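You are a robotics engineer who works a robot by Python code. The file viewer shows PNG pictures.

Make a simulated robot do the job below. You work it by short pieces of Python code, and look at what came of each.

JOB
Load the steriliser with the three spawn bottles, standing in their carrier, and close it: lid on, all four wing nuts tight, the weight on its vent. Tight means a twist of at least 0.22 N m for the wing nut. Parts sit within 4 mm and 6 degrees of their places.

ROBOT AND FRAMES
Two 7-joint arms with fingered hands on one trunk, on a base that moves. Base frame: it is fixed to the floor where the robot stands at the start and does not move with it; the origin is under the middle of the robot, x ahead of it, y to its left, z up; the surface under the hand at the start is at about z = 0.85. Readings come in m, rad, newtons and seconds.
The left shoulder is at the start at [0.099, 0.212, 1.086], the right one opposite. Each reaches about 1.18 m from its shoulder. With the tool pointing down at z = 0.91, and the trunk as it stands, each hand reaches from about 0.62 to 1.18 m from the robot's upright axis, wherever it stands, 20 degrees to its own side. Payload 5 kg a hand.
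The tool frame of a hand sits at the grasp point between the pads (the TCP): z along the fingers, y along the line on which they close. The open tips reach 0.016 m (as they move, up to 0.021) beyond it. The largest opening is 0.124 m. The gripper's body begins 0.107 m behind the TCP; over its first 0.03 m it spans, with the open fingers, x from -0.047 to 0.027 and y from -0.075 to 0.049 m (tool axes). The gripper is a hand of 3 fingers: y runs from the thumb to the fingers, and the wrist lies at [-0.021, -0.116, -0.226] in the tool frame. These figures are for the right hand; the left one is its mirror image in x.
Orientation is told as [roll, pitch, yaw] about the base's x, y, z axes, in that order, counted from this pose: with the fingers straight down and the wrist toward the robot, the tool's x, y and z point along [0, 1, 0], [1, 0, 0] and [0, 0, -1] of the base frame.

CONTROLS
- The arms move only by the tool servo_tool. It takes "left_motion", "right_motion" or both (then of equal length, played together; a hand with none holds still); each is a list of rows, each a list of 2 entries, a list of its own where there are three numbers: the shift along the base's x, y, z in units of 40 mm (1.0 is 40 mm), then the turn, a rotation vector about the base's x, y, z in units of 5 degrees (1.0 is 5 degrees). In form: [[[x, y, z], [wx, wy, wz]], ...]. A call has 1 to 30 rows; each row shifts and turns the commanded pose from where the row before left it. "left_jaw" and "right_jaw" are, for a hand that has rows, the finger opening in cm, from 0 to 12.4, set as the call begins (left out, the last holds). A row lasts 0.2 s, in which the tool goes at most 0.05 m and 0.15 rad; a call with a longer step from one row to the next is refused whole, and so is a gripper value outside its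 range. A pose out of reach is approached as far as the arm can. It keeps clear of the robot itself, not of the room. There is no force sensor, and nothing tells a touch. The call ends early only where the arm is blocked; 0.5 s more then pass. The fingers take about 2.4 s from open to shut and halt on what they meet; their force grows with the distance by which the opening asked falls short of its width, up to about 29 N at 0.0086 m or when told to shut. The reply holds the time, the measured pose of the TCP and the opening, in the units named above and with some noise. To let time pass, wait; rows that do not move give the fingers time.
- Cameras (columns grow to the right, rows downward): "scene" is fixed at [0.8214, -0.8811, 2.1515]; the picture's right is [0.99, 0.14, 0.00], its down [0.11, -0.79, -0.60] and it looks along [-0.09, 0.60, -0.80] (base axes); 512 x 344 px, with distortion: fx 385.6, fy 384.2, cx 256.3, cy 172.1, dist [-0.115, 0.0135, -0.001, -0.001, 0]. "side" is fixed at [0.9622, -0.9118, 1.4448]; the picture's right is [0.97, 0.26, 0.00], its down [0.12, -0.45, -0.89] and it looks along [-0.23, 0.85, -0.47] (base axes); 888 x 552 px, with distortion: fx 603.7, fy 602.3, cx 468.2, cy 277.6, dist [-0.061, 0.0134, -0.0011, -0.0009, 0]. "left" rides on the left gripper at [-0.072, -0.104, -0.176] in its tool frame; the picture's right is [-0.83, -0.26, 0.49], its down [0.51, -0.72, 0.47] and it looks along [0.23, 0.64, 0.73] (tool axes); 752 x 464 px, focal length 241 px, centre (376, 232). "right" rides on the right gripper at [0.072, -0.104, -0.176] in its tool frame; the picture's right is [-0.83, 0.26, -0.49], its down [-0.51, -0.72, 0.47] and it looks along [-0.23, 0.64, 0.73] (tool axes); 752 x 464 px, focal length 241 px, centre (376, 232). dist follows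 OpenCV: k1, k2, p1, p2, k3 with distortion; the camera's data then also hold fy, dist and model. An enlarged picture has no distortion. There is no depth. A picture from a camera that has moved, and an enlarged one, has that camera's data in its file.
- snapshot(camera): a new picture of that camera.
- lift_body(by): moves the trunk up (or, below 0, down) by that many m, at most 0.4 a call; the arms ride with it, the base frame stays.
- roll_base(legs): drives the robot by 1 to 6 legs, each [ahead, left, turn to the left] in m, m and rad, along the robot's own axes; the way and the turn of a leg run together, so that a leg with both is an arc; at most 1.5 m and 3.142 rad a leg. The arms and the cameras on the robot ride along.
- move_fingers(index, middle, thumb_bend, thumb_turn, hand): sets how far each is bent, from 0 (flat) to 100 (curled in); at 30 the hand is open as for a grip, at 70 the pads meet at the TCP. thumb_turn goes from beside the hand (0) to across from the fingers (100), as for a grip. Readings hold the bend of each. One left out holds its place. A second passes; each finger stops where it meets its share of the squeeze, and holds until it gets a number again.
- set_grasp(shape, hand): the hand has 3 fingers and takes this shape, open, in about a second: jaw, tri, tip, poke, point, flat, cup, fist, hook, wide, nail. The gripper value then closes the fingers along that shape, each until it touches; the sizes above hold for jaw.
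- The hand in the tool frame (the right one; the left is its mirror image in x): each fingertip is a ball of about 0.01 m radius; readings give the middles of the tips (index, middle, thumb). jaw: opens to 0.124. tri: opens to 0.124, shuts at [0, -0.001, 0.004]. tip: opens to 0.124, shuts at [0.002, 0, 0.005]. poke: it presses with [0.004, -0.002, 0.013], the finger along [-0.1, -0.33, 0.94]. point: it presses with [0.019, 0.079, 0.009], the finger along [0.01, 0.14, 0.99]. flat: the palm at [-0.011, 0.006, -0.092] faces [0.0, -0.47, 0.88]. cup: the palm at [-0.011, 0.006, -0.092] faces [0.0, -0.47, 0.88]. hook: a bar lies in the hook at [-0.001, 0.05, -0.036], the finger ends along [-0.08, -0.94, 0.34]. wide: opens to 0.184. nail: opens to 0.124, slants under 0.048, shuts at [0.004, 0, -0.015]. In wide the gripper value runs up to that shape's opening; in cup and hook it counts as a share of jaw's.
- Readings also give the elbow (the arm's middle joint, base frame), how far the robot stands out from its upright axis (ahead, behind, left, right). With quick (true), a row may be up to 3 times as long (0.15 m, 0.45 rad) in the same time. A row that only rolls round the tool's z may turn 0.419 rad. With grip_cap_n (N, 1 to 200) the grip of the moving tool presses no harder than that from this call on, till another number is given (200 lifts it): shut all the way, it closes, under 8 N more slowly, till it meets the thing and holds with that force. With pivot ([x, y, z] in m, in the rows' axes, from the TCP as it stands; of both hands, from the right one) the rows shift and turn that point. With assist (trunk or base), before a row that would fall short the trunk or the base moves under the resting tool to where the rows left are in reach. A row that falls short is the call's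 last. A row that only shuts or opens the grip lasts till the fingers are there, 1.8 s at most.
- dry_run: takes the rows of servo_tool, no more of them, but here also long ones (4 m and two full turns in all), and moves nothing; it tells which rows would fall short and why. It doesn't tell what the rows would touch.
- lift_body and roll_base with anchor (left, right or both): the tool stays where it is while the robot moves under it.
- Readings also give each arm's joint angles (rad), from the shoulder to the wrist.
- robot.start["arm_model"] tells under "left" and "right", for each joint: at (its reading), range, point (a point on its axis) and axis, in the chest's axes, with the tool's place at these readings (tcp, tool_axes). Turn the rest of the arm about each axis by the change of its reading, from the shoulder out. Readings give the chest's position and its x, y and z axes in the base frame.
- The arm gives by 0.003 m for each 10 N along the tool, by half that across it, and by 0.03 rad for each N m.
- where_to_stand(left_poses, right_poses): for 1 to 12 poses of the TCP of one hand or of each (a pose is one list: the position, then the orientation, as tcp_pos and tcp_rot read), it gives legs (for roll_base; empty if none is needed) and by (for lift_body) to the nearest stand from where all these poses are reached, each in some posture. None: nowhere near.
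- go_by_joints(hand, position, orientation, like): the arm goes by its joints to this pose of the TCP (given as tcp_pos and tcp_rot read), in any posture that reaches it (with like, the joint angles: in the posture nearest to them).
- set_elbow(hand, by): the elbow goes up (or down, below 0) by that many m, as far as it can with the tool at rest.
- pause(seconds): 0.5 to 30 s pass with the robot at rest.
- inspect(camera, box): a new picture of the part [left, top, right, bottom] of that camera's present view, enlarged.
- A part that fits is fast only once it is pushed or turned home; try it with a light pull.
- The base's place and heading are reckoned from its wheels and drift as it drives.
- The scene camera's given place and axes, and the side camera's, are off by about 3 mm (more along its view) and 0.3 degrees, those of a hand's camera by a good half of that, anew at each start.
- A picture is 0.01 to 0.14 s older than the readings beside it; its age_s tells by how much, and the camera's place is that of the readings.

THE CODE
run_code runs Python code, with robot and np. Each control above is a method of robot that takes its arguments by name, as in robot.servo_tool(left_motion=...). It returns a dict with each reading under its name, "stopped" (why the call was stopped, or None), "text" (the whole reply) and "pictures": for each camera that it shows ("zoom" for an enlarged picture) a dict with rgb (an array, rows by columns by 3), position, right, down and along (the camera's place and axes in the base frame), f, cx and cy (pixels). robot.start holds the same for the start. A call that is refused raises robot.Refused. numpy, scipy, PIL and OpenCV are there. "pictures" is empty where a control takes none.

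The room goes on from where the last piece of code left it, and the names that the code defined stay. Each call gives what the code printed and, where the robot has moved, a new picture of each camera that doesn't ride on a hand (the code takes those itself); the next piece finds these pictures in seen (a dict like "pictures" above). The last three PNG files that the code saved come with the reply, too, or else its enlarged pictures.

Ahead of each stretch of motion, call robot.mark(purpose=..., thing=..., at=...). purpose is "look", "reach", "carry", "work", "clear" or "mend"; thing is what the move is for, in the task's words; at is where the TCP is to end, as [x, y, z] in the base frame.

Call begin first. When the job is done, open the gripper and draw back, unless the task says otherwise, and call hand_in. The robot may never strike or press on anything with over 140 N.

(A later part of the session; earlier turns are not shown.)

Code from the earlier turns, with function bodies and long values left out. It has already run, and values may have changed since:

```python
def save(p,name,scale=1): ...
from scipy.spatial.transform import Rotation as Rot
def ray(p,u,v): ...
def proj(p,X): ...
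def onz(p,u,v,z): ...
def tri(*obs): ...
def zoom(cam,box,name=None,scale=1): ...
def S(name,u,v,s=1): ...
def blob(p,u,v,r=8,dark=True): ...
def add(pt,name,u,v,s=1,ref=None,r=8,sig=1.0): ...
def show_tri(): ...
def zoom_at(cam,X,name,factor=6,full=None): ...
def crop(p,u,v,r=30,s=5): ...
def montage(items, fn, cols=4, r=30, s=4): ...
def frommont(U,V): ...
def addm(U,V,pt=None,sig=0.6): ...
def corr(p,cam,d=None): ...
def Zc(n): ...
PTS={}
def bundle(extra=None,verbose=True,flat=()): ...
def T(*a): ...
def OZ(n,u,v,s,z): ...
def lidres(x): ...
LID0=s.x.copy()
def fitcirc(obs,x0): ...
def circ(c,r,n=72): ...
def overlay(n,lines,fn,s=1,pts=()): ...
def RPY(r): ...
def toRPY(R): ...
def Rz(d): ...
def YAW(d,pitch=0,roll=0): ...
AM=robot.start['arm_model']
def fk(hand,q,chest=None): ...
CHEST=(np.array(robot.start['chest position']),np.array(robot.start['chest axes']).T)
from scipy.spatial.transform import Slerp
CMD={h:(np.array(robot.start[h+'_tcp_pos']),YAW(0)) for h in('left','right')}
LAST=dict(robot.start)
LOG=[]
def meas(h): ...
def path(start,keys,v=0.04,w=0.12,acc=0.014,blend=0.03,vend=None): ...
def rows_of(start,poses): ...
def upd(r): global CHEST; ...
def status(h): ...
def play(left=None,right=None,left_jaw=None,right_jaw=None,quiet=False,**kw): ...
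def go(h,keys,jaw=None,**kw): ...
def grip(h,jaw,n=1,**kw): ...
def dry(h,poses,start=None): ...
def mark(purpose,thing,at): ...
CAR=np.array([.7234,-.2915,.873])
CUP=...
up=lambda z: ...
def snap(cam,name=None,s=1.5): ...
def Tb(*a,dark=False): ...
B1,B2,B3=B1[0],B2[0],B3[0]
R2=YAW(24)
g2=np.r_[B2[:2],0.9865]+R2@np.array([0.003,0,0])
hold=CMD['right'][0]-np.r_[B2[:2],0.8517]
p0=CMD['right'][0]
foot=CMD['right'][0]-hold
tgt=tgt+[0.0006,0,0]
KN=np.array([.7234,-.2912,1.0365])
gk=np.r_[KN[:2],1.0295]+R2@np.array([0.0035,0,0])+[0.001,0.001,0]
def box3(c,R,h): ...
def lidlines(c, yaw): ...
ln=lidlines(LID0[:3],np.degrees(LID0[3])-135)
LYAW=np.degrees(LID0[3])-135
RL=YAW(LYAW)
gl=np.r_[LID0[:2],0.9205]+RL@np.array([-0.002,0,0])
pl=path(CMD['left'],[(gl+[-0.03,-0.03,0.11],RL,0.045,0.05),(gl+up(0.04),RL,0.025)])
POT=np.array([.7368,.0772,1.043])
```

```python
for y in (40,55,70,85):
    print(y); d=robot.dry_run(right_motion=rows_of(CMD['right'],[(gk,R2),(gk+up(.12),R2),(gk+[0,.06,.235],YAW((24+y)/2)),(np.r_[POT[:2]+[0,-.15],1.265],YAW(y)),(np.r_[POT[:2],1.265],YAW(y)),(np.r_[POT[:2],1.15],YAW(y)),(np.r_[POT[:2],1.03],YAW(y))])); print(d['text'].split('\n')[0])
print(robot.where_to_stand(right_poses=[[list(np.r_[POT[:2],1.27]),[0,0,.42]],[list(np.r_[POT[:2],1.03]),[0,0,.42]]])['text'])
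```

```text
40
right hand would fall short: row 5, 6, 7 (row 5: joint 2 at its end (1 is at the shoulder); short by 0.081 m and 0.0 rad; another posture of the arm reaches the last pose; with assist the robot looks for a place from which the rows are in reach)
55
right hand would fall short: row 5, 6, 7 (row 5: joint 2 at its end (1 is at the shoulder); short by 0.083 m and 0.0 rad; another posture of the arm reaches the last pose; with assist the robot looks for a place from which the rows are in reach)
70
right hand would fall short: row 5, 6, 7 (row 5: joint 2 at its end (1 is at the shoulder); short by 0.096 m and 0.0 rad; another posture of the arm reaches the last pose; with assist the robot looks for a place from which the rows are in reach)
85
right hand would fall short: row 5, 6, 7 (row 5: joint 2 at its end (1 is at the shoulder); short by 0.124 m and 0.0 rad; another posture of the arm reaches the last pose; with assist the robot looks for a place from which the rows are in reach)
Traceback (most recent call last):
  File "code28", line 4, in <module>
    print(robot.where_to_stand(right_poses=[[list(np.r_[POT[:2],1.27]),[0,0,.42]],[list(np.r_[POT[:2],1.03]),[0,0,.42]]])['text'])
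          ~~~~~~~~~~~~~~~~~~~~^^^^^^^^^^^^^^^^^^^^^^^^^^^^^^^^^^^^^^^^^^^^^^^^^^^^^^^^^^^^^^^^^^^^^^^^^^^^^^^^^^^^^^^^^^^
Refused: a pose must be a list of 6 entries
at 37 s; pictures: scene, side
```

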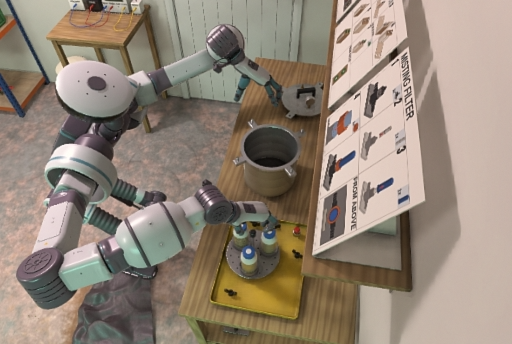

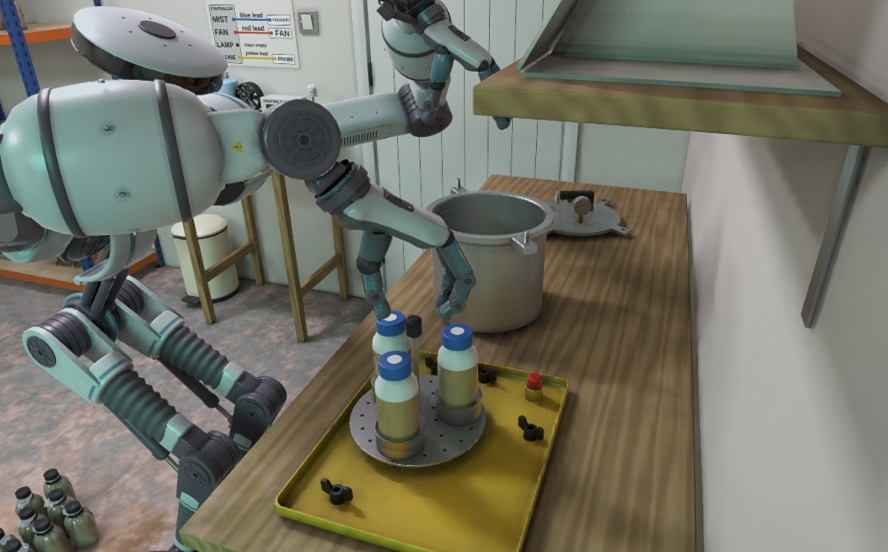

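```python
print(robot.where_to_stand(right_poses=[[*POT[:2],1.27,0,0,.42],[*POT[:2],1.03,0,0,.42]])['text'])
LIM={h:np.array(AM[h]['range']) for h in AM}
def jac(h,q,chest=None):
    p,R,pts,ax=fk(h,q,chest); return p,R,pts,np.vstack([np.cross(ax,p-pts).T,ax.T])
def ik(h,q,p,R,chest=None,n=30,lim=False):
    q=np.array(q,float)
    for i in range(n):
        p0,R0_,pts,J=jac(h,q,chest); e=np.r_[p-p0,Rot.from_matrix(R@R0_.T).as_rotvec()]
        if np.linalg.norm(e)<1e-5: break
        dq=J.T@np.linalg.solve(J@J.T+1e-5*np.eye(6),e); dq*=min(1,0.3/np.abs(dq).max()); q+=dq
    return q,np.linalg.norm(e)
def follow(h,q,poses,chest=None,steps=12):
    out=[];p0,R0_,_,_=fk(h,q,chest)
    for p,R in poses:
        sl=Slerp([0,1],Rot.from_matrix([R0_,R]))
        for t in np.linspace(0,1,steps+1)[1:]: q,e=ik(h,q,p0+(p-p0)*t,sl(t).as_matrix(),chest)
        out.append(q); p0,R0_=p,R
    return out
def manifold(h,q,p,R,chest=None,n=12,st=0.15):
    res=[]
    for sg in(-1,1):
        qq=q.copy();nv0=None
        for i in range(n):
            J=jac(h,qq,chest)[3]; nv=np.linalg.svd(J)[2][-1]
            if nv0 is None: nv=nv*np.sign(nv[0])*sg
            elif nv@nv0<0: nv=-nv
            nv0=nv; qq,e=ik(h,qq+st*nv,p,R,chest); res.append((sg*(i+1),qq))
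    res.append((0,q)); res.sort(key=lambda a:a[0]); return res
def margin(h,q): return np.minimum(q-LIM[h][:,0],LIM[h][:,1]-q).min()
q0=np.array(LAST['right_joint angles'])
qs=follow('right',q0,[(gk+up(.24),R2),(np.r_[POT[:2],1.265],R2),(np.r_[POT[:2],1.03],R2)]); print(np.array(qs))
for i,q in manifold('right',qs[1],np.r_[POT[:2],1.265],R2,st=0.25): print(i,q,round(margin('right',q),2),fk('right',q)[2][3])
# how well does min-norm predict the logged postures
qq=np.array(robot.start['right_joint angles'])
for c,l in LOG:
    qq=follow('right',qq,[c['right']])[0]; print(qq-np.array(l['right_joint angles'])); qq=np.array(l['right_joint angles'])
```

```text
legs: []
by: 0.0
[[ 0.1142  2.2222  1.006   1.6351  2.0449 -1.2271  0.2115]
 [ 0.0271  2.8005  1.1005  1.538   2.0815 -1.0477  0.6575]
 [-0.0731  2.8305  0.8702  1.8566  1.73   -0.673   1.0374]]
-12 [-1.024   3.2647  2.8004  1.5382  0.5529 -2.2511  0.3652] -0.7 [ 0.5728 -0.1416  1.0798]
-11 [-0.9869  3.1755  2.6959  1.5382  0.7167 -2.1894  0.4704] -0.61 [ 0.5769 -0.1806  1.0958]
-10 [-0.938   3.0865  2.5825  1.5382  0.8723 -2.1112  0.562 ] -0.52 [ 0.577  -0.2196  1.1172]
-9 [-0.8763  3.0006  2.459   1.5381  1.0178 -2.019   0.6377] -0.43 [ 0.5725 -0.2571  1.144 ]
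-8 [-0.8015  2.9215  2.3254  1.5381  1.1526 -1.9161  0.6965] -0.36 [ 0.5631 -0.2912  1.1754]
-7 [-0.7146  2.853   2.1828  1.5381  1.2774 -1.8065  0.739 ] -0.29 [ 0.549  -0.3203  1.2103]
-6 [-0.6173  2.7979  2.0328  1.5381  1.3939 -1.6937  0.7665] -0.23 [ 0.5308 -0.3433  1.2472]
-5 [-0.5122  2.7581  1.8774  1.5381  1.5048 -1.5803  0.7804] -0.19 [ 0.5093 -0.3596  1.2851]
-4 [-0.402   2.7345  1.7189  1.5381  1.613  -1.4678  0.7817] -0.17 [ 0.4851 -0.3692  1.3227]
-3 [-0.2899  2.7275  1.5595  1.5381  1.7217 -1.3573  0.7709] -0.16 [ 0.4589 -0.372   1.3594]
-2 [-0.1789  2.7367  1.4015  1.538   1.8339 -1.2495  0.7474] -0.17 [ 0.4312 -0.3683  1.3944]
-1 [-0.0722  2.7615  1.2476  1.538   1.953  -1.1456  0.7102] -0.2 [ 0.4026 -0.3583  1.4271]
0 [ 0.0271  2.8005  1.1005  1.538   2.0815 -1.0477  0.6575] -0.23 [ 0.374  -0.3423  1.4567]
1 [ 0.1164  2.8513  0.9628  1.538   2.2214 -0.9585  0.5882] -0.29 [ 0.3461 -0.3212  1.4823]
2 [ 0.1939  2.9108  0.8364  1.538   2.3729 -0.8814  0.5022] -0.35 [ 0.32   -0.2959  1.5033]
3 [ 0.2593  2.9758  0.7219  1.538   2.5344 -0.8188  0.401 ] -0.41 [ 0.2964 -0.268   1.5195]
4 [ 0.3137  3.0438  0.6184  1.538   2.7038 -0.7721  0.2876] -0.48 [ 0.2755 -0.2385  1.5312]
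5 [ 0.3585  3.1134  0.5235  1.538   2.8783 -0.7414  0.1657] -0.55 [ 0.2573 -0.208   1.5388]
6 [ 0.3954  3.1846  0.4347  1.538   3.0559 -0.7264  0.0386] -0.62 [ 0.2416 -0.1768  1.5426]
7 [ 0.4259  3.258   0.3488  1.538   3.2347 -0.7267 -0.0904] -0.69 [ 0.228  -0.1447  1.543 ]
8 [ 0.4505  3.335   0.2629  1.5381  3.4131 -0.7424 -0.218 ] -0.77 [ 0.2166 -0.1113  1.54  ]
9 [ 0.4691  3.4169  0.174   1.5381  3.5895 -0.7743 -0.341 ] -0.85 [ 0.2073 -0.0764  1.5332]
10 [ 0.4809  3.5049  0.0791  1.5381  3.7616 -0.823  -0.4558] -0.94 [ 0.2006 -0.0398  1.522 ]
11 [ 0.4837  3.5992 -0.0248  1.5381  3.927  -0.8888 -0.5586] -1.06 [ 0.197  -0.0019  1.5058]
12 [ 0.4743  3.6986 -0.1402  1.538   4.0825 -0.9704 -0.6457] -1.22 [0.1973 0.0362 1.4844]
[ 0.0329  0.0334 -0.0583 -0.0005  0.0355  0.0374  0.0085]
[ 0.0008  0.0028  0.0025 -0.0011  0.0008 -0.0053  0.0038]
[-0.0003  0.0036  0.001  -0.0011 -0.0005 -0.0043  0.0059]
[ 0.0362  0.0347 -0.0539 -0.0052  0.0291  0.0382  0.0054]
[ 0.0069  0.0114 -0.0084 -0.0034  0.0092  0.0041  0.0048]
[ 0.0027  0.0059  0.0023 -0.0054  0.0048 -0.0059  0.0014]
[ 0.0102  0.0077 -0.0127 -0.0028  0.0055  0.0014 -0.0054]
[-0.0015  0.0047  0.0024 -0.0007 -0.0001 -0.0022 -0.0006]
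[-0.0003  0.005   0.0007 -0.0007  0.0006 -0.0027 -0.001 ]
[ 0.0222  0.0101 -0.0241 -0.0012  0.0075  0.0093  0.0007]
[-0.      0.0036  0.0057 -0.001  -0.0029 -0.004   0.0083]
[ 0.0036  0.0047  0.001  -0.001  -0.0012 -0.0022  0.0073]
[ 0.0042  0.006  -0.0018 -0.0031  0.0034 -0.002   0.0059]
[ 0.0022  0.0033  0.0021 -0.0018 -0.     -0.0037  0.0094]
[ 0.0033  0.0037  0.0004 -0.0018  0.0009 -0.003   0.009 ]
[ 0.0022  0.0077 -0.0006 -0.0027  0.0034  0.0014  0.0058]
[-0.0054  0.0033  0.0068 -0.0021 -0.0018 -0.0034  0.0093]
[-0.0004  0.0051  0.0021 -0.0021  0.0002 -0.0007  0.0088]
[-0.0032  0.0026  0.0009 -0.0002 -0.0012  0.0001  0.0093]
at 37 s; pictures: scene, side
```

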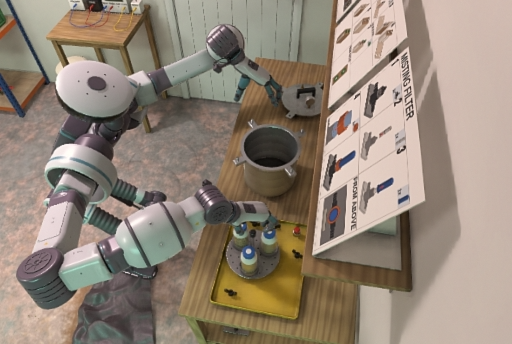

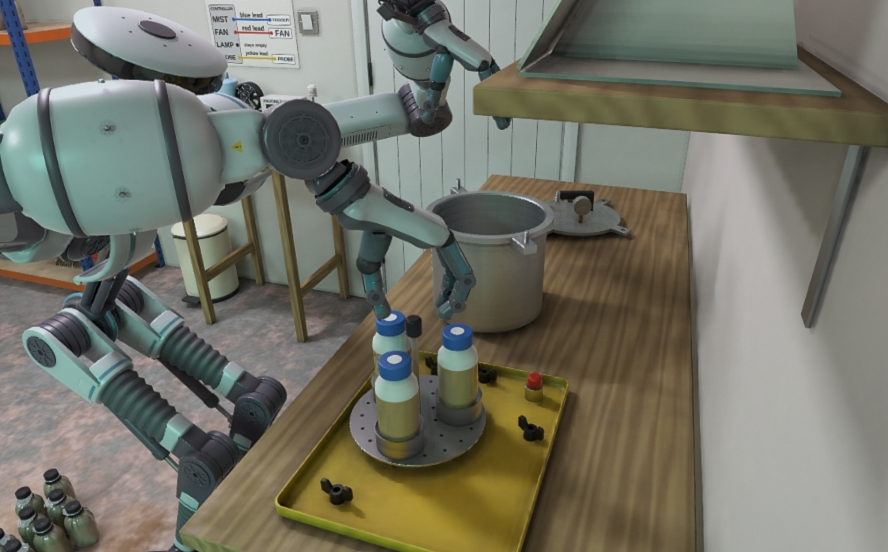

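```python
import time
def rotm(a,t):
    c,s=np.cos(t),np.sin(t);x,y,z=a;C=1-c
    return np.array([[c+x*x*C,x*y*C-z*s,x*z*C+y*s],[y*x*C+z*s,c+y*y*C,y*z*C-x*s],[z*x*C-y*s,z*y*C+x*s,c+z*z*C]])
AMN={h:dict(p=np.array(AM[h]['point']),a=np.array(AM[h]['axis'])/np.linalg.norm(AM[h]['axis'],axis=1)[:,None],at=np.array(AM[h]['at']),tcp=np.array(AM[h]['tcp']),ta=np.array(AM[h]['tool_axes']).T) for h in AM}
def fk(hand,q,chest=None):
    m=AMN[hand]; R=np.eye(3); t=np.zeros(3); pts=np.zeros((7,3));axs=np.zeros((7,3))
    for i in range(7):
        p=m['p'][i];a=m['a'][i];pts[i]=R@p+t;axs[i]=R@a;Ri=rotm(a,q[i]-m['at'][i]);t=R@(p-Ri@p)+t;R=R@Ri
    cp,cA=chest or CHEST
    return cp+cA@(R@m['tcp']+t), cA@R@m['ta'], cp+pts@cA.T, axs@cA.T
def rv(R):
    v=np.array([R[2,1]-R[1,2],R[0,2]-R[2,0],R[1,0]-R[0,1]])/2; s=np.linalg.norm(v); return v*(np.arctan2(s,(np.trace(R)-1)/2)/s) if s>1e-9 else v
def ik(h,q,p,R,chest=None,n=25,lim=True,pad=0.02):
    q=np.array(q,float);lo,hi=LIM[h][:,0]+pad,LIM[h][:,1]-pad
    for i in range(n):
        p0,R0_,pts,J=jac(h,q,chest); e=np.r_[p-p0,rv(R@R0_.T)]
        if np.linalg.norm(e)<2e-4: break
        J=J.copy()
        for k in range(3):
            dq=J.T@np.linalg.solve(J@J.T+1e-4*np.eye(6),e)
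            bad=lim&(((q<=lo+1e-9)&(dq<0))|((q>=hi-1e-9)&(dq>0)))
            if not bad.any(): break
            J[:,bad]=0
        dq*=min(1,0.3/max(np.abs(dq).max(),1e-9)); q+=dq
        if lim: q=np.clip(q,lo,hi)
    return q,np.linalg.norm(e)
def follow(h,q,poses,chest=None,start=None):
    out=[];p0,R0_,_,_=fk(h,q,chest);emax=0
    for p,R in poses:
        r=rv(R@R0_.T); a=np.linalg.norm(r); steps=int(max(np.linalg.norm(p-p0)/0.03,a/0.12))+1
        for t in np.linspace(0,1,steps+1)[1:]:
            q,e=ik(h,q,p0+(p-p0)*t,(rotm(r/a,a*t) if a>1e-8 else np.eye(3))@R0_,chest); emax=max(emax,e)
        out.append(q); p0,R0_=p,R
    return out,emax
ST={k:PTS[k].copy() for k in['NL','NR','FR','FL']}
def yawrange(h,q,P,y0,chest):
    (q,),e=follow(h,q,[(P,YAW(y0))],chest)
    if ik(h,q,P,YAW(y0),chest)[1]>2e-3: return None
    out=[]
    for sg in(-1,1):
        qq=q;y=y0
        while abs(y)<150:
            q2,e=ik(h,qq,P,YAW(y+5*sg),chest)
            if e>2e-3: break
            qq=q2;y+=5*sg
        out.append(y)
    return out
qR=np.array(LAST['right_joint angles']);qL=np.array(LAST['left_joint angles'])
qRb=ik('right',np.array([2.248,.738,-.829,1.995,1.274,-2.0,1.026]),np.array([.72,-.2,1.08]),YAW(0))[0]; print(qRb)
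t0=time.time()
for dx,dy,dz in [(0,0,0),(0,.2,0),(0,.3,0),(0,.4,0),(0,0,.2),(0,.15,.2),(0,.3,.2)]:
    ch=(CHEST[0]+[dx,dy,dz],CHEST[1]); print('base',dx,dy,dz)
    for nm,h,q,y0 in[('R ','right',qR,30),('Rb','right',qRb,30),('L ','left',qL,-30)]:
        print('  ',nm,{k:yawrange(h,q,np.r_[v[:2],1.075],y0,ch) for k,v in ST.items()},'high',yawrange(h,q,np.r_[POT[:2],1.265],y0,ch))
print(time.time()-t0)
```

```text
[ 2.0607  0.842  -0.8736  2.0187  1.1402 -1.8212  0.9411]
base 0 0 0
   R  {'NL': None, 'NR': [-10, 130], 'FR': [10, 70], 'FL': None} high None
   Rb {'NL': [-105, 150], 'NR': [-100, 150], 'FR': [-125, 150], 'FL': [-85, 130]} high [-50, 145]
   L  {'NL': [-150, 90], 'NR': [-150, 100], 'FR': [-150, 115], 'FL': [-150, 130]} high [-140, 50]
base 0 0.2 0
   R  {'NL': [-10, 125], 'NR': [-105, 150], 'FR': [-75, 125], 'FL': [25, 55]} high [-30, 105]
   Rb {'NL': [-105, 150], 'NR': [-80, 150], 'FR': [-140, 150], 'FL': [-120, 150]} high [-50, 140]
   L  {'NL': [-150, 105], 'NR': [-150, 100], 'FR': [-130, 70], 'FL': [-150, 110]} high [-145, 50]
base 0 0.3 0
   R  {'NL': [-55, 150], 'NR': [-130, 150], 'FR': [-100, 130], 'FL': [-30, 95]} high [-60, 125]
   Rb {'NL': [-105, 150], 'NR': [-70, 150], 'FR': [-135, 140], 'FL': [-130, 150]} high [-50, 130]
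   L  {'NL': [-150, 105], 'NR': [-150, 75], 'FR': [-105, 35], 'FL': [-135, 95]} high [-135, 50]
base 0 0.4 0
   R  {'NL': [-100, 150], 'NR': [-145, 150], 'FR': [-115, 120], 'FL': [-70, 110]} high [-80, 120]
   Rb {'NL': [-85, 150], 'NR': [-65, 150], 'FR': [-135, 125], 'FL': [-130, 145]} high [-50, 120]
   L  {'NL': [-150, 110], 'NR': [-150, 25], 'FR': [-70, -20], 'FL': [-115, 65]} high [-110, 35]
base 0 0 0.2
   R  {'NL': None, 'NR': [-10, 140], 'FR': [0, 85], 'FL': None} high None
   Rb {'NL': [-110, 150], 'NR': [-100, 150], 'FR': [-135, 150], 'FL': [-105, 145]} high [-130, 150]
   L  {'NL': [-150, 110], 'NR': [-150, 100], 'FR': [-150, 130], 'FL': [-150, 140]} high [-150, 125]
base 0 0.15 0.2
   R  {'NL': [15, 115], 'NR': [-90, 150], 'FR': [-65, 125], 'FL': None} high [-30, 120]
   Rb {'NL': [-110, 150], 'NR': [-100, 150], 'FR': [-140, 150], 'FL': [-135, 150]} high [-125, 150]
   L  {'NL': [-150, 110], 'NR': [-150, 110], 'FR': [-150, 105], 'FL': [-150, 135]} high [-150, 130]
base 0 0.3 0.2
   R  {'NL': [-60, 150], 'NR': [-115, 150], 'FR': [-125, 150], 'FL': [-40, 105]} high [-90, 150]
   Rb {'NL': [-105, 150], 'NR': [-115, 150], 'FR': [-150, 150], 'FL': [-140, 150]} high [-130, 150]
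   L  {'NL': [-150, 115], 'NR': [-150, 85], 'FR': [-115, 40], 'FL': [-150, 120]} high [-150, 95]
7.156660079956055
at 37 s; pictures: none, as the robot has not moved
```

```python
Pf=gk+[-0.02,-0.03,0.115]
(qa,),e=follow('right',qR,[(Pf,R2)]); print(qa,fk('right',qa)[2][3])
def manifold(h,q,p,R,chest=None,n=12,st=0.15):
    res=[]
    for sg in(-1,1):
        qq=q.copy();nv0=None
        for i in range(n):
            J=jac(h,qq,chest)[3]; nv=np.linalg.svd(J)[2][-1]
            if nv0 is None: nv=nv*np.sign(nv[0])*sg
            elif nv@nv0<0: nv=-nv
            nv0=nv; qq,e=ik(h,qq+st*nv,p,R,chest,lim=False); res.append((sg*(i+1),qq))
    res.append((0,q)); res.sort(key=lambda a:a[0]); return res
(qb,),e=follow('right',qRb,[(Pf,R2)])
cands=[]
for i,q in manifold('right',qb,Pf,R2,n=10,st=0.2):
    if margin('right',q)>0:
        tr=np.array([fk('right',qa+(q-qa)*t)[0] for t in np.linspace(0,1,21)])
        print(i,q,round(margin('right',q),2),'elbow',fk('right',q)[2][3],'dev',np.linalg.norm(tr-Pf,axis=1).max().round(3),tr.min(0),tr.max(0)); cands.append(q)
```

```text
[ 0.0872  2.048   0.9114  1.866   1.8914 -1.1023  0.2677] [ 0.2439 -0.6243  1.2842]
-3 [ 1.8455  0.8045 -0.3314  1.8659  1.2684 -1.9624  0.2752] 0.04 elbow [ 0.4289 -0.5489  0.999 ] dev 0.257 [ 0.6113 -0.5528  1.0654] [ 0.703  -0.317   1.1588]
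-2 [ 1.8987  0.8903 -0.4473  1.8659  1.3444 -1.8661  0.3029] 0.14 elbow [ 0.4067 -0.5744  1.0233] dev 0.246 [ 0.6155 -0.544   1.0724] [ 0.703  -0.317   1.1587]
-1 [ 1.9687  0.9652 -0.5738  1.8659  1.4107 -1.7755  0.3212] 0.23 elbow [ 0.3857 -0.5946  1.0485] dev 0.238 [ 0.619  -0.5371  1.078 ] [ 0.703  -0.317   1.1588]
0 [ 2.0538  1.0273 -0.7088  1.8659  1.4681 -1.693   0.3323] 0.31 elbow [ 0.3668 -0.6097  1.0734] dev 0.232 [ 0.6218 -0.5322  1.0819] [ 0.703  -0.317   1.1589]
1 [ 2.1512  1.0762 -0.8497  1.8659  1.518  -1.6194  0.3381] 0.39 elbow [ 0.35   -0.6206  1.0968] dev 0.229 [ 0.6239 -0.5289  1.0842] [ 0.703  -0.317   1.1591]
2 [ 2.2574  1.1131 -0.9942  1.8659  1.5619 -1.5538  0.3401] 0.45 elbow [ 0.3352 -0.6282  1.1186] dev 0.226 [ 0.6255 -0.5268  1.0853] [ 0.703  -0.317   1.1592]
3 [ 2.3696  1.1397 -1.1408  1.866   1.6015 -1.4945  0.3395] 0.51 elbow [ 0.3221 -0.6334  1.1389] dev 0.224 [ 0.6264 -0.5253  1.085 ] [ 0.703  -0.317   1.1592]
4 [ 2.4858  1.1575 -1.2884  1.866   1.6382 -1.44    0.3368] 0.48 elbow [ 0.3102 -0.6366  1.1581] dev 0.223 [ 0.6271 -0.5245  1.0838] [ 0.703  -0.317   1.1591]
5 [ 2.6042  1.1674 -1.4364  1.866   1.6734 -1.3886  0.3324] 0.36 elbow [ 0.2993 -0.6384  1.1766] dev 0.222 [ 0.6277 -0.5243  1.082 ] [ 0.703  -0.317   1.1589]
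6 [ 2.7235  1.1703 -1.5846  1.866   1.7083 -1.3387  0.3262] 0.24 elbow [ 0.2889 -0.6389  1.1948] dev 0.222 [ 0.6285 -0.5238  1.0796] [ 0.703  -0.317   1.1584]
7 [ 2.8427  1.1661 -1.7327  1.866   1.744  -1.2889  0.3182] 0.12 elbow [ 0.2789 -0.6382  1.2133] dev 0.221 [ 0.6298 -0.5225  1.077 ] [ 0.703  -0.317   1.1578]
8 [ 2.9605  1.1549 -1.8804  1.866   1.7818 -1.2379  0.3078] 0.01 elbow [ 0.2688 -0.6362  1.2324] dev 0.219 [ 0.6309 -0.5203  1.0736] [ 0.7039 -0.317   1.1573]
at 37 s; pictures: none, as the robot has not moved
```

```python
def segd(X,a,b):
    t=np.clip((X-a)@(b-a)/max((b-a)@(b-a),1e-9),0,1); return np.linalg.norm(X-a-np.outer(t,b-a),axis=1)
Pe=gk+[0,0,0.085]
(qb,),e=follow('right',np.array([2.4858,1.1575,-1.2884,1.866,1.6382,-1.44,0.3368]),[(Pe,R2)]); print(qb,fk('right',qb)[2][3])
for dy in(0,-.05,-.1,-.15):
  for dx in (0,-0.04):
    Ps=gk+[dx,dy,0.1]
    (qa,),e=follow('right',qR,[(Ps,R2)])
    tr=np.array([fk('right',qa+(qb-qa)*t)[0] for t in np.linspace(0,1,21)])
    print(dx,dy,qa,segd(tr,Ps,Pe).max().round(3),tr.min(0),tr.max(0))
print(tr)
```

```text
[ 2.4484  1.1145 -1.3162  1.8774  1.5871 -1.3869  0.3838] [ 0.3307 -0.6265  1.1537]
0 0 [ 0.0392  2.1114  0.9115  1.8588  1.8769 -1.0409  0.3136] 0.257 [ 0.6401 -0.5298  1.057 ] [ 0.723  -0.287   1.1496]
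-0.04 0 [ 0.0995  2.0491  0.9036  1.9559  1.8536 -1.0775  0.3621] 0.222 [ 0.6316 -0.4999  1.0616] [ 0.723  -0.287   1.1423]
0 -0.05 [ 0.0505  2.044   0.9012  1.8194  1.8903 -1.0794  0.2125] 0.218 [ 0.642  -0.5358  1.0522] [ 0.723  -0.287   1.1407]
-0.04 -0.05 [ 0.114   1.9758  0.893   1.9159  1.8633 -1.1225  0.2587] 0.18 [ 0.6331 -0.5053  1.0568] [ 0.723 -0.287  1.135]
0 -0.1 [ 0.059   1.9854  0.8948  1.7685  1.9042 -1.1195  0.1103] 0.183 [ 0.6442 -0.5462  1.0478] [ 0.723 -0.287  1.135]
-0.04 -0.1 [ 0.1262  1.9121  0.8865  1.8644  1.8729 -1.1683  0.1549] 0.145 [ 0.635  -0.5163  1.0529] [ 0.723  -0.287   1.1309]
0 -0.15 [ 0.0647  1.9371  0.8909  1.7058  1.9194 -1.1593  0.0071] 0.155 [ 0.6458 -0.5625  1.0434] [ 0.723  -0.287   1.1317]
-0.04 -0.15 [ 0.1352  1.8593  0.8836  1.8014  1.8827 -1.2132  0.0509] 0.117 [ 0.6368 -0.5332  1.0485] [ 0.723  -0.287   1.1295]
[[ 0.683  -0.437   1.1295]
 [ 0.6716 -0.4642  1.1283]
 [ 0.6608 -0.4875  1.1244]
 [ 0.6515 -0.5062  1.1179]
 [ 0.6441 -0.5202  1.1094]
 [ 0.6391 -0.5292  1.0995]
 [ 0.6368 -0.5332  1.0889]
 [ 0.6373 -0.5323  1.0783]
 [ 0.6405 -0.5266  1.0686]
 [ 0.6459 -0.5164  1.0603]
 [ 0.6533 -0.5023  1.0539]
 [ 0.6621 -0.4847  1.0499]
 [ 0.6716 -0.4643  1.0485]
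 [ 0.6813 -0.4417  1.0497]
 [ 0.6906 -0.4177  1.0534]
 [ 0.6992 -0.393   1.0595]
 [ 0.7066 -0.3685  1.0676]
 [ 0.7127 -0.3449  1.0774]
 [ 0.7175 -0.3229  1.0887]
 [ 0.7208 -0.3034  1.1011]
 [ 0.723  -0.287   1.1145]]
at 37 s; pictures: none, as the robot has not moved
```

```python
print('table corners',OZ('s_full',182,532,1,.85),OZ('s_full',490,176,1,.85),OZ('s_full',686,193,1,.85),'shelf far',OZ('c_lid',900,0,2,1.379))
def dbox(X,lo,hi): return np.linalg.norm(np.maximum(np.maximum(np.array(lo)-X,X-np.array(hi)),0),axis=-1)
def dcyl(X,c,r,z1): return np.hypot(np.maximum(np.linalg.norm(X[...,:2]-np.array(c)[:2],axis=-1)-r,0),np.maximum(X[...,2]-z1,0))
def spheres(h,q):
    p,R,pts,ax=fk(h,q); sh,el,w6=pts[1],pts[3],pts[5]; sx=1 if h=='right' else -1
    wr=p+R@np.array([-.021*sx,-.116,-.226])
    S_=[(sh+(el-sh)*t,0.07) for t in np.linspace(.3,1,6)]
    S_+=[(pts[4]+(w6-pts[4])*t,r) for t,r in[(-.3,.06),(0,.065),(.25,.07),(.5,.07),(.7,.05),(.85,.045),(1,.058)]]
    S_+=[(p+R@np.array([.072*sx,-.104,-.176]),.03),(p+R@np.array([-.021*sx,-.08,-.18]),.045)]
    return np.array([s[0] for s in S_]),np.array([s[1] for s in S_])
def clear(h,q,lid=False):
    X,r=spheres(h,q)
    d=dict(shelf=dbox(X,[.871,-.555,1.362],[1.2,1.2,1.9]),table=dbox(X,[.565,-.6,0],[1.2,.95,.85]),pot=dcyl(X,POT,.16,1.09 if lid else 1.065))
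    if lid: d['lid']=dcyl(X,POT,.085,1.125)
    return {k:round(float((v-r).min()),3) for k,v in d.items()}
def check(h,q,poses,lid=False,every=1):
    qs,e=follow(h,q,poses); cl=[clear(h,x,lid) for x in qs]
    print(h,'ik err',round(e,4),'margin',round(min(margin(h,x) for x in qs),3),{k:min(c[k] for c in cl) for k in cl[0]},'qend',qs[-1],'elbow',fk(h,qs[-1])[2][3]); return qs
qs=check('left',qL,pl)
print(fk('right',qR)[2][5],fk('right',qR)[0]+fk('right',qR)[1]@np.array([-.021,-.116,-.226]))
qs2=check('left',qs[-1],path((gl+up(.04),RL),[(gl,RL),(gl+up(.08),RL),(np.array([.76,.40,1.15]),YAW(-50)),(np.r_[POT[:2],1.15],YAW(-6.6)),(np.r_[POT[:2],1.105],YAW(-6.6))]))
Ps=gk+[-0.045,-0.08,0.11];Pe=gk+[0,0,0.11]
(qa,),e=follow('right',qR,[(Ps,R2)])
(qb,),e=follow('right',np.array([2.2574,1.1131,-0.9942,1.8659,1.5619,-1.5538,0.3401]),[(Pe,R2)])
tr=np.array([fk('right',qa+(qb-qa)*t)[0] for t in np.linspace(0,1,21)]);print(qb,segd(tr,Ps,Pe).max().round(3),tr.min(0),tr.max(0))
qs3=check('right',qb,path((Pe,R2),[(gk,R2),(gk+up(.235),R2),(np.r_[POT[:2],1.265],R2),(np.r_[POT[:2],1.03],R2)]))
```

```text
table corners [ 0.5114 -0.5408  0.85  ] [0.5608 0.8525 0.85  ] [1.149  0.8541 0.85  ] shelf far [0.8954 0.0911 1.379 ]
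left ik err 0.0002 margin 0.021 {'shelf': 0.069, 'table': 0.155, 'pot': 0.218} qend [ 2.0151  0.8365 -0.7344  0.7685  1.6186 -1.8203 -1.3005] elbow [0.4359 0.5501 1.0496]
[ 0.625  -0.3549  1.282 ] [ 0.6247 -0.3547  1.2825]
left ik err 0.0001 margin 0.147 {'shelf': 0.059, 'table': 0.141, 'pot': 0.111} qend [ 2.1529  0.6138 -0.949   1.9173  1.1246 -1.834   0.9645] elbow [0.5068 0.4628 1.0871]
[ 2.2593  1.0482 -1.0148  1.8457  1.5232 -1.5463  0.3754] 0.166 [ 0.6274 -0.5193  1.0688] [ 0.723  -0.287   1.1426]
right ik err 0.0002 margin 0.286 {'shelf': 0.154, 'table': 0.203, 'pot': 0.097} qend [ 2.2582  0.4721 -1.2707  1.8568  1.1848 -1.4911  0.9347] elbow [ 0.5387 -0.3994  1.1213]
at 37 s; pictures: none, as the robot has not moved
```

```python
def clear(h,q,lid=False):
    X,r=spheres(h,q); Xs=X.copy(); Xs[:,0]-=0.037*(X[:,1]+.553)
    d=dict(shelf=dbox(Xs,[.871,-.555,1.362],[1.2,1.2,1.9]),table=dbox(Xs,[.511,-.55,0],[1.2,.86,.85]),pot=dcyl(X,POT,.16,1.09 if lid else 1.065))
    if lid: d['lid']=dcyl(X,POT,.085,1.125)
    return {k:round(float((v-r).min()),3) for k,v in d.items()}
for zs,ze in[(.11,.11),(.14,.08),(.15,.07),(.16,.07),(.13,.07)]:
  for seed in([2.0538,1.0273,-0.7088,1.8659,1.4681,-1.693,0.3323],[2.2574,1.1131,-0.9942,1.8659,1.5619,-1.5538,0.3401]):
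    Ps=gk+[-0.05,-0.08,zs];Pe=gk+[0,0,ze]
    (qa,),e=follow('right',qR,[(Ps,R2)]);(qb,),e=follow('right',np.array(seed),[(Pe,R2)])
    tr=np.array([fk('right',qa+(qb-qa)*t)[0] for t in np.linspace(0,1,21)]);print(zs,ze,qb,segd(tr,Ps,Pe).max().round(3),'sink',(min(Ps[2],Pe[2])-tr[:,2].min()).round(3),tr[:,2].min().round(3))
```

```text
0.11 0.11 [ 2.0669  0.9623 -0.74    1.8457  1.4238 -1.6897  0.3614] 0.172 sink 0.075 1.064
0.11 0.11 [ 2.2593  1.0482 -1.0148  1.8457  1.5232 -1.5463  0.3754] 0.162 sink 0.07 1.069
0.14 0.08 [ 2.0129  0.9892 -0.7437  1.8833  1.4096 -1.6435  0.3656] 0.186 sink 0.053 1.057
0.14 0.08 [ 2.2158  1.0747 -1.0267  1.8833  1.5043 -1.5     0.382 ] 0.176 sink 0.047 1.063
0.15 0.07 [ 1.9949  0.9978 -0.7452  1.895   1.4042 -1.6279  0.3667] 0.192 sink 0.046 1.054
0.15 0.07 [ 2.2013  1.083  -1.031   1.895   1.4974 -1.4844  0.3841] 0.182 sink 0.04 1.059
0.16 0.07 [ 1.9949  0.9978 -0.7452  1.895   1.4042 -1.6279  0.3667] 0.197 sink 0.044 1.056
0.16 0.07 [ 2.2013  1.083  -1.031   1.895   1.4974 -1.4844  0.3841] 0.188 sink 0.038 1.061
0.13 0.07 [ 1.9949  0.9978 -0.7452  1.895   1.4042 -1.6279  0.3667] 0.18 sink 0.05 1.05
0.13 0.07 [ 2.2013  1.083  -1.031   1.895   1.4974 -1.4844  0.3841] 0.17 sink 0.045 1.055
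at 37 s; pictures: none, as the robot has not moved
```

```python
Ps=gk+[-0.05,-0.08,.14];Pe=gk+[0,0,.08]
qb=np.array([2.2158,1.0747,-1.0267,1.8833,1.5043,-1.5,0.382])
mark('reach','lid',gl)
pr=path(CMD['right'],[(CMD['right'][0]+up(.03),R2,0.03,0.015),(Ps,R2)],v=0.025)
play(left=pl,right=pr,left_jaw=4.6,right_jaw=4.2)
mark('reach','carrier',gk)
try:
    r=robot.go_by_joints(hand='right',position=[float(x) for x in Pe],orientation=[0,0,float(np.radians(24))],like=[float(x) for x in qb])
    CMD['right']=(Pe,R2); upd(r); status('right'); print(r['text'])
except robot.Refused as e: print('refused',e)
```

```text
t=40.7 left pos [0.8517 0.5602 0.9587] rpy [  0.1  -0.2 -73. ] err mm [-0.  -1.  -1.8] deg [-0.13 -0.16 -0.25] w 0.0455 bend [55.0, 55.0, 55.0, 100.0] q [2.047, 0.864, -0.843, 0.782, 1.707, -1.784, -1.299] elbow [0.4304, 0.5574, 1.0586] stopped None
t=40.7 right pos [ 0.6727 -0.3676  1.1699] rpy [-0.2 -0.1 24.3] err mm [-0.3 -0.6  0.4] deg [-0.19 -0.15  0.29] w 0.0415 bend [56.0, 56.0, 56.0, 100.0] q [0.155, 1.95, 0.932, 1.854, 1.911, -1.218, 0.183] elbow [0.2137, -0.6482, 1.2556] stopped None
t=48.0 right pos [ 0.7234 -0.2874  1.1092] rpy [ 0.  -0.2 23.8] err mm [ 0.4 -0.4 -0.3] deg [ 0.07 -0.16 -0.22] w 0.0415 bend [56.0, 56.0, 56.0, 100.0] q [2.173, 1.063, -0.963, 1.887, 1.485, -1.529, 0.384] elbow [0.3605, -0.6166, 1.097] stopped None
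clock: 48.0
left_tcp_pos: [0.8517, 0.5605, 0.9592]
left_tcp_rot: [0.001, 0.0, -1.27]
left_gripper_width: 0.0455
left_shape: jaw
left_bend: [55.0, 55.0, 55.0, 100.0]
left_fingertips: [[-0.0084, 0.0322, 0.0042], [0.0162, 0.0333, 0.0052], [0.0, -0.0338, 0.0035]]
left_joint angles: [2.053, 0.869, -0.864, 0.782, 1.721, -1.775, -1.299]
left_elbow: [0.4271, 0.5598, 1.059]
right_tcp_pos: [0.7234, -0.2874, 1.1092]
right_tcp_rot: [0.0, -0.003, 0.415]
right_gripper_width: 0.0415
right_shape: jaw
right_bend: [56.0, 56.0, 56.0, 100.0]
right_fingertips: [[0.009, 0.0304, 0.0045], [-0.015, 0.0311, 0.0045], [0.0007, -0.0317, 0.0032]]
right_joint angles: [2.173, 1.063, -0.963, 1.887, 1.485, -1.529, 0.384]
right_elbow: [0.3605, -0.6166, 1.097]
trunk travel left (down, up): [-0.275, 0.288]
robot x, y, heading: [-0.0016, 0.0039, 0.004]
stands out: [0.902, 0.297, 0.762, 0.708]
chest position: [0.0828, 0.0003, 1.0963]
chest axes: [[0.8066, 0.0, -0.5911], [0.0, 1.0, 0.0], [0.5911, 0.0, 0.8066]]
at 48 s; pictures: scene, side
```

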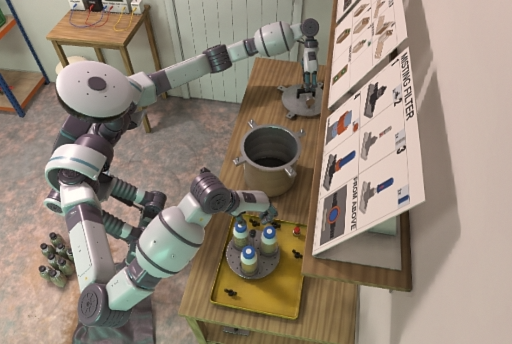

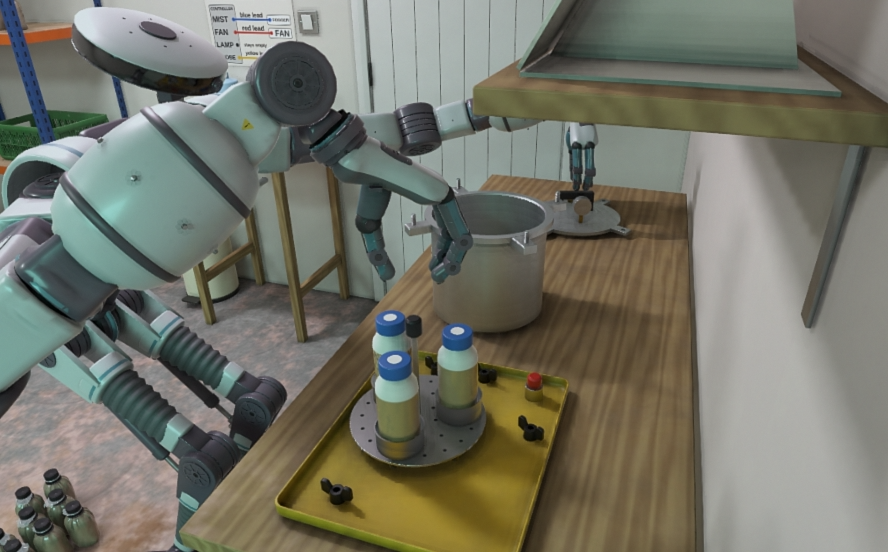

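```python
gk=np.r_[KN[:2],1.0295]+R2@np.array([0.0035,0,0])
dry('right',[(gk,R2),(gk+up(.12),R2),(gk+up(.24),R2),(np.r_[POT[:2],1.27],R2),(np.r_[POT[:2],1.15],R2),(np.r_[POT[:2],1.03],R2)])
go('right',[(gk+up(.015),R2,0.025),(gk,R2,0.01)])
zoom('side',[350,270,490,400],'s_b3')
overlay('s_b3',[circ(CUP[k]+up(.138),.0205) for k in 'ABC']+[circ(KN-up(.002),.011),circ(CAR,.0963)],'o3.png',1)
p=snap('right','r_2'); overlay('r_2',[circ(KN-up(.002),.011),circ(POT,.1163)],'o1.png',1.5)
```

```text
every row is in reach
right fingertips at the last pose, as now bent (base frame): [[0.761, 0.098, 1.025], [0.771, 0.076, 1.025], [0.708, 0.064, 1.027]]
t=49.6 right pos [ 0.7229 -0.2875  1.0293] rpy [ 0.  -0.2 23.8] err mm [ 0.9  0.5 -0.2] deg [ 0.07 -0.16 -0.22] w 0.0415 bend [56.0, 56.0, 56.0, 100.0] q [2.042, 1.127, -0.991, 1.97, 1.421, -1.4, 0.396] elbow [0.3311, -0.6309, 1.0686] stopped None
at 50 s; pictures: scene, side, s_b3.png, o3.png, o1.png
```

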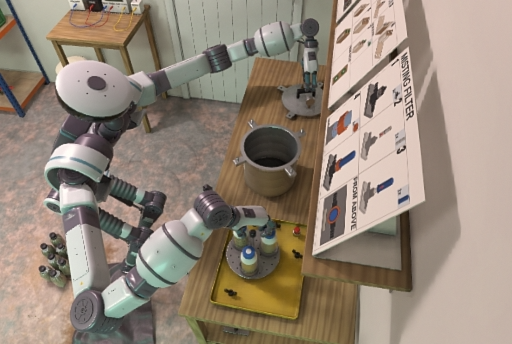

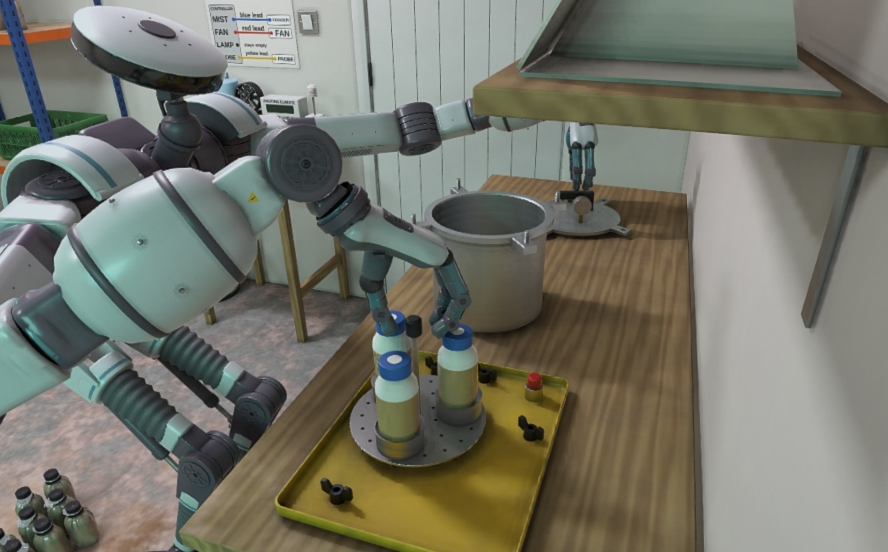

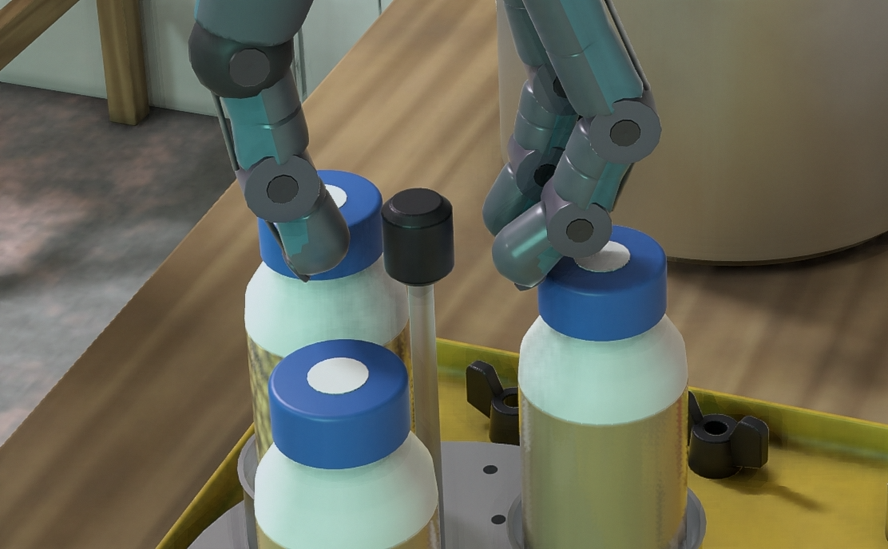

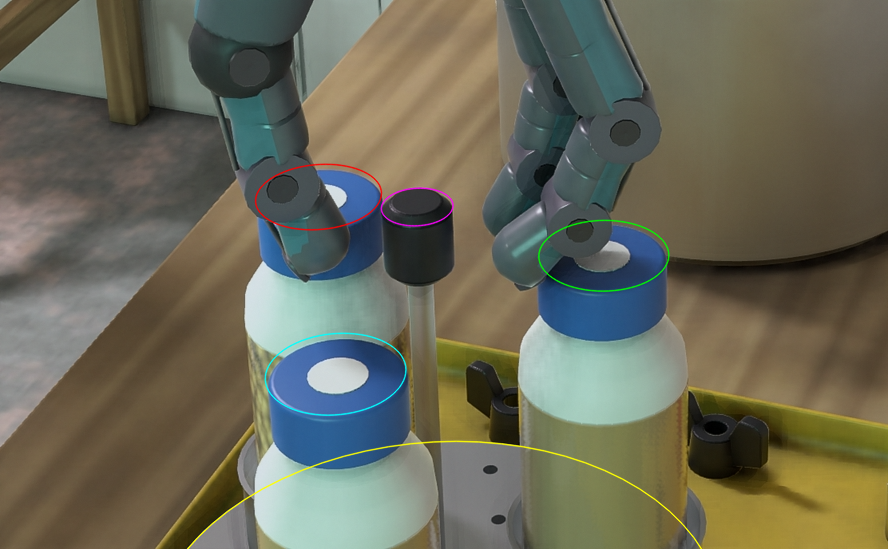

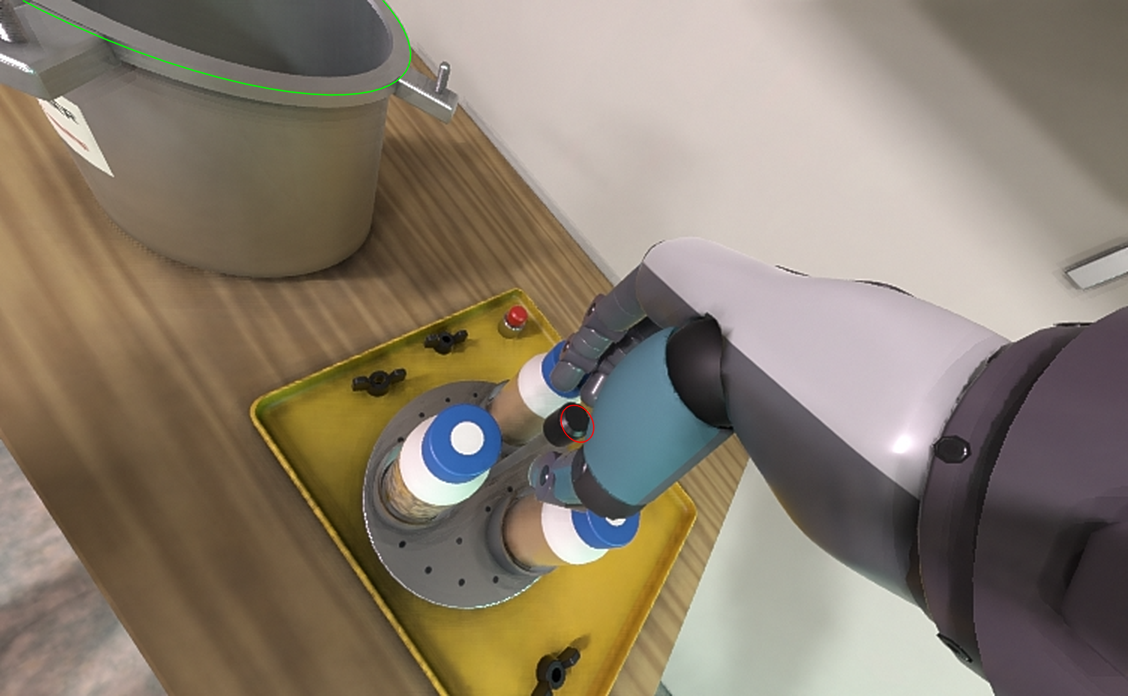

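```python
grip('right',0,grip_cap_n=200); print(LAST['right_fingertips'])
holdC=CMD['right'][0]-CAR
mark('carry','carrier',np.r_[POT[:2],0.876]+holdC)
go('right',[(gk+up(.035),R2,0.014)]); print(LAST['right_fingertips'])
c=CMD['right'][0]-holdC
zoom('side',[340,260,500,470],'s_b3'); zoom('scene',[215,205,295,285],'c_b3')
ln=[circ(c,.0963),circ(c+up(.1615),.011)]
overlay('s_b3',ln,'o1.png',1.3);overlay('c_b3',ln,'o2.png',2)
```

```text
t=51.5 right pos [ 0.7214 -0.2857  1.0298] rpy [ 0.  -0.2 23.8] err mm [-0.6  2.3  0.3] deg [ 0.09 -0.21 -0.22] w 0.0103 bend [69.0, 68.0, 64.0, 100.0] q [2.04, 1.126, -0.991, 1.972, 1.421, -1.398, 0.4] elbow [0.3311, -0.6309, 1.0686] stopped None
[[0.0091, 0.01, 0.005], [-0.0162, 0.0132, 0.0047], [-0.0003, -0.0186, 0.0036]]
t=52.8 right pos [ 0.723  -0.2877  1.0645] rpy [ 0.1 -0.2 23.8] err mm [1.  0.3 0. ] deg [ 0.17 -0.11 -0.22] w 0.0086 bend [70.0, 68.0, 64.0, 100.0] q [2.108, 1.105, -0.988, 1.937, 1.457, -1.454, 0.393] elbow [0.3434, -0.6232, 1.0826] stopped None
[[0.0091, 0.01, 0.005], [-0.0162, 0.0129, 0.0052], [0.0001, -0.0182, 0.0028]]
at 53 s; pictures: scene, side, c_b3.png, o1.png, o2.png
```

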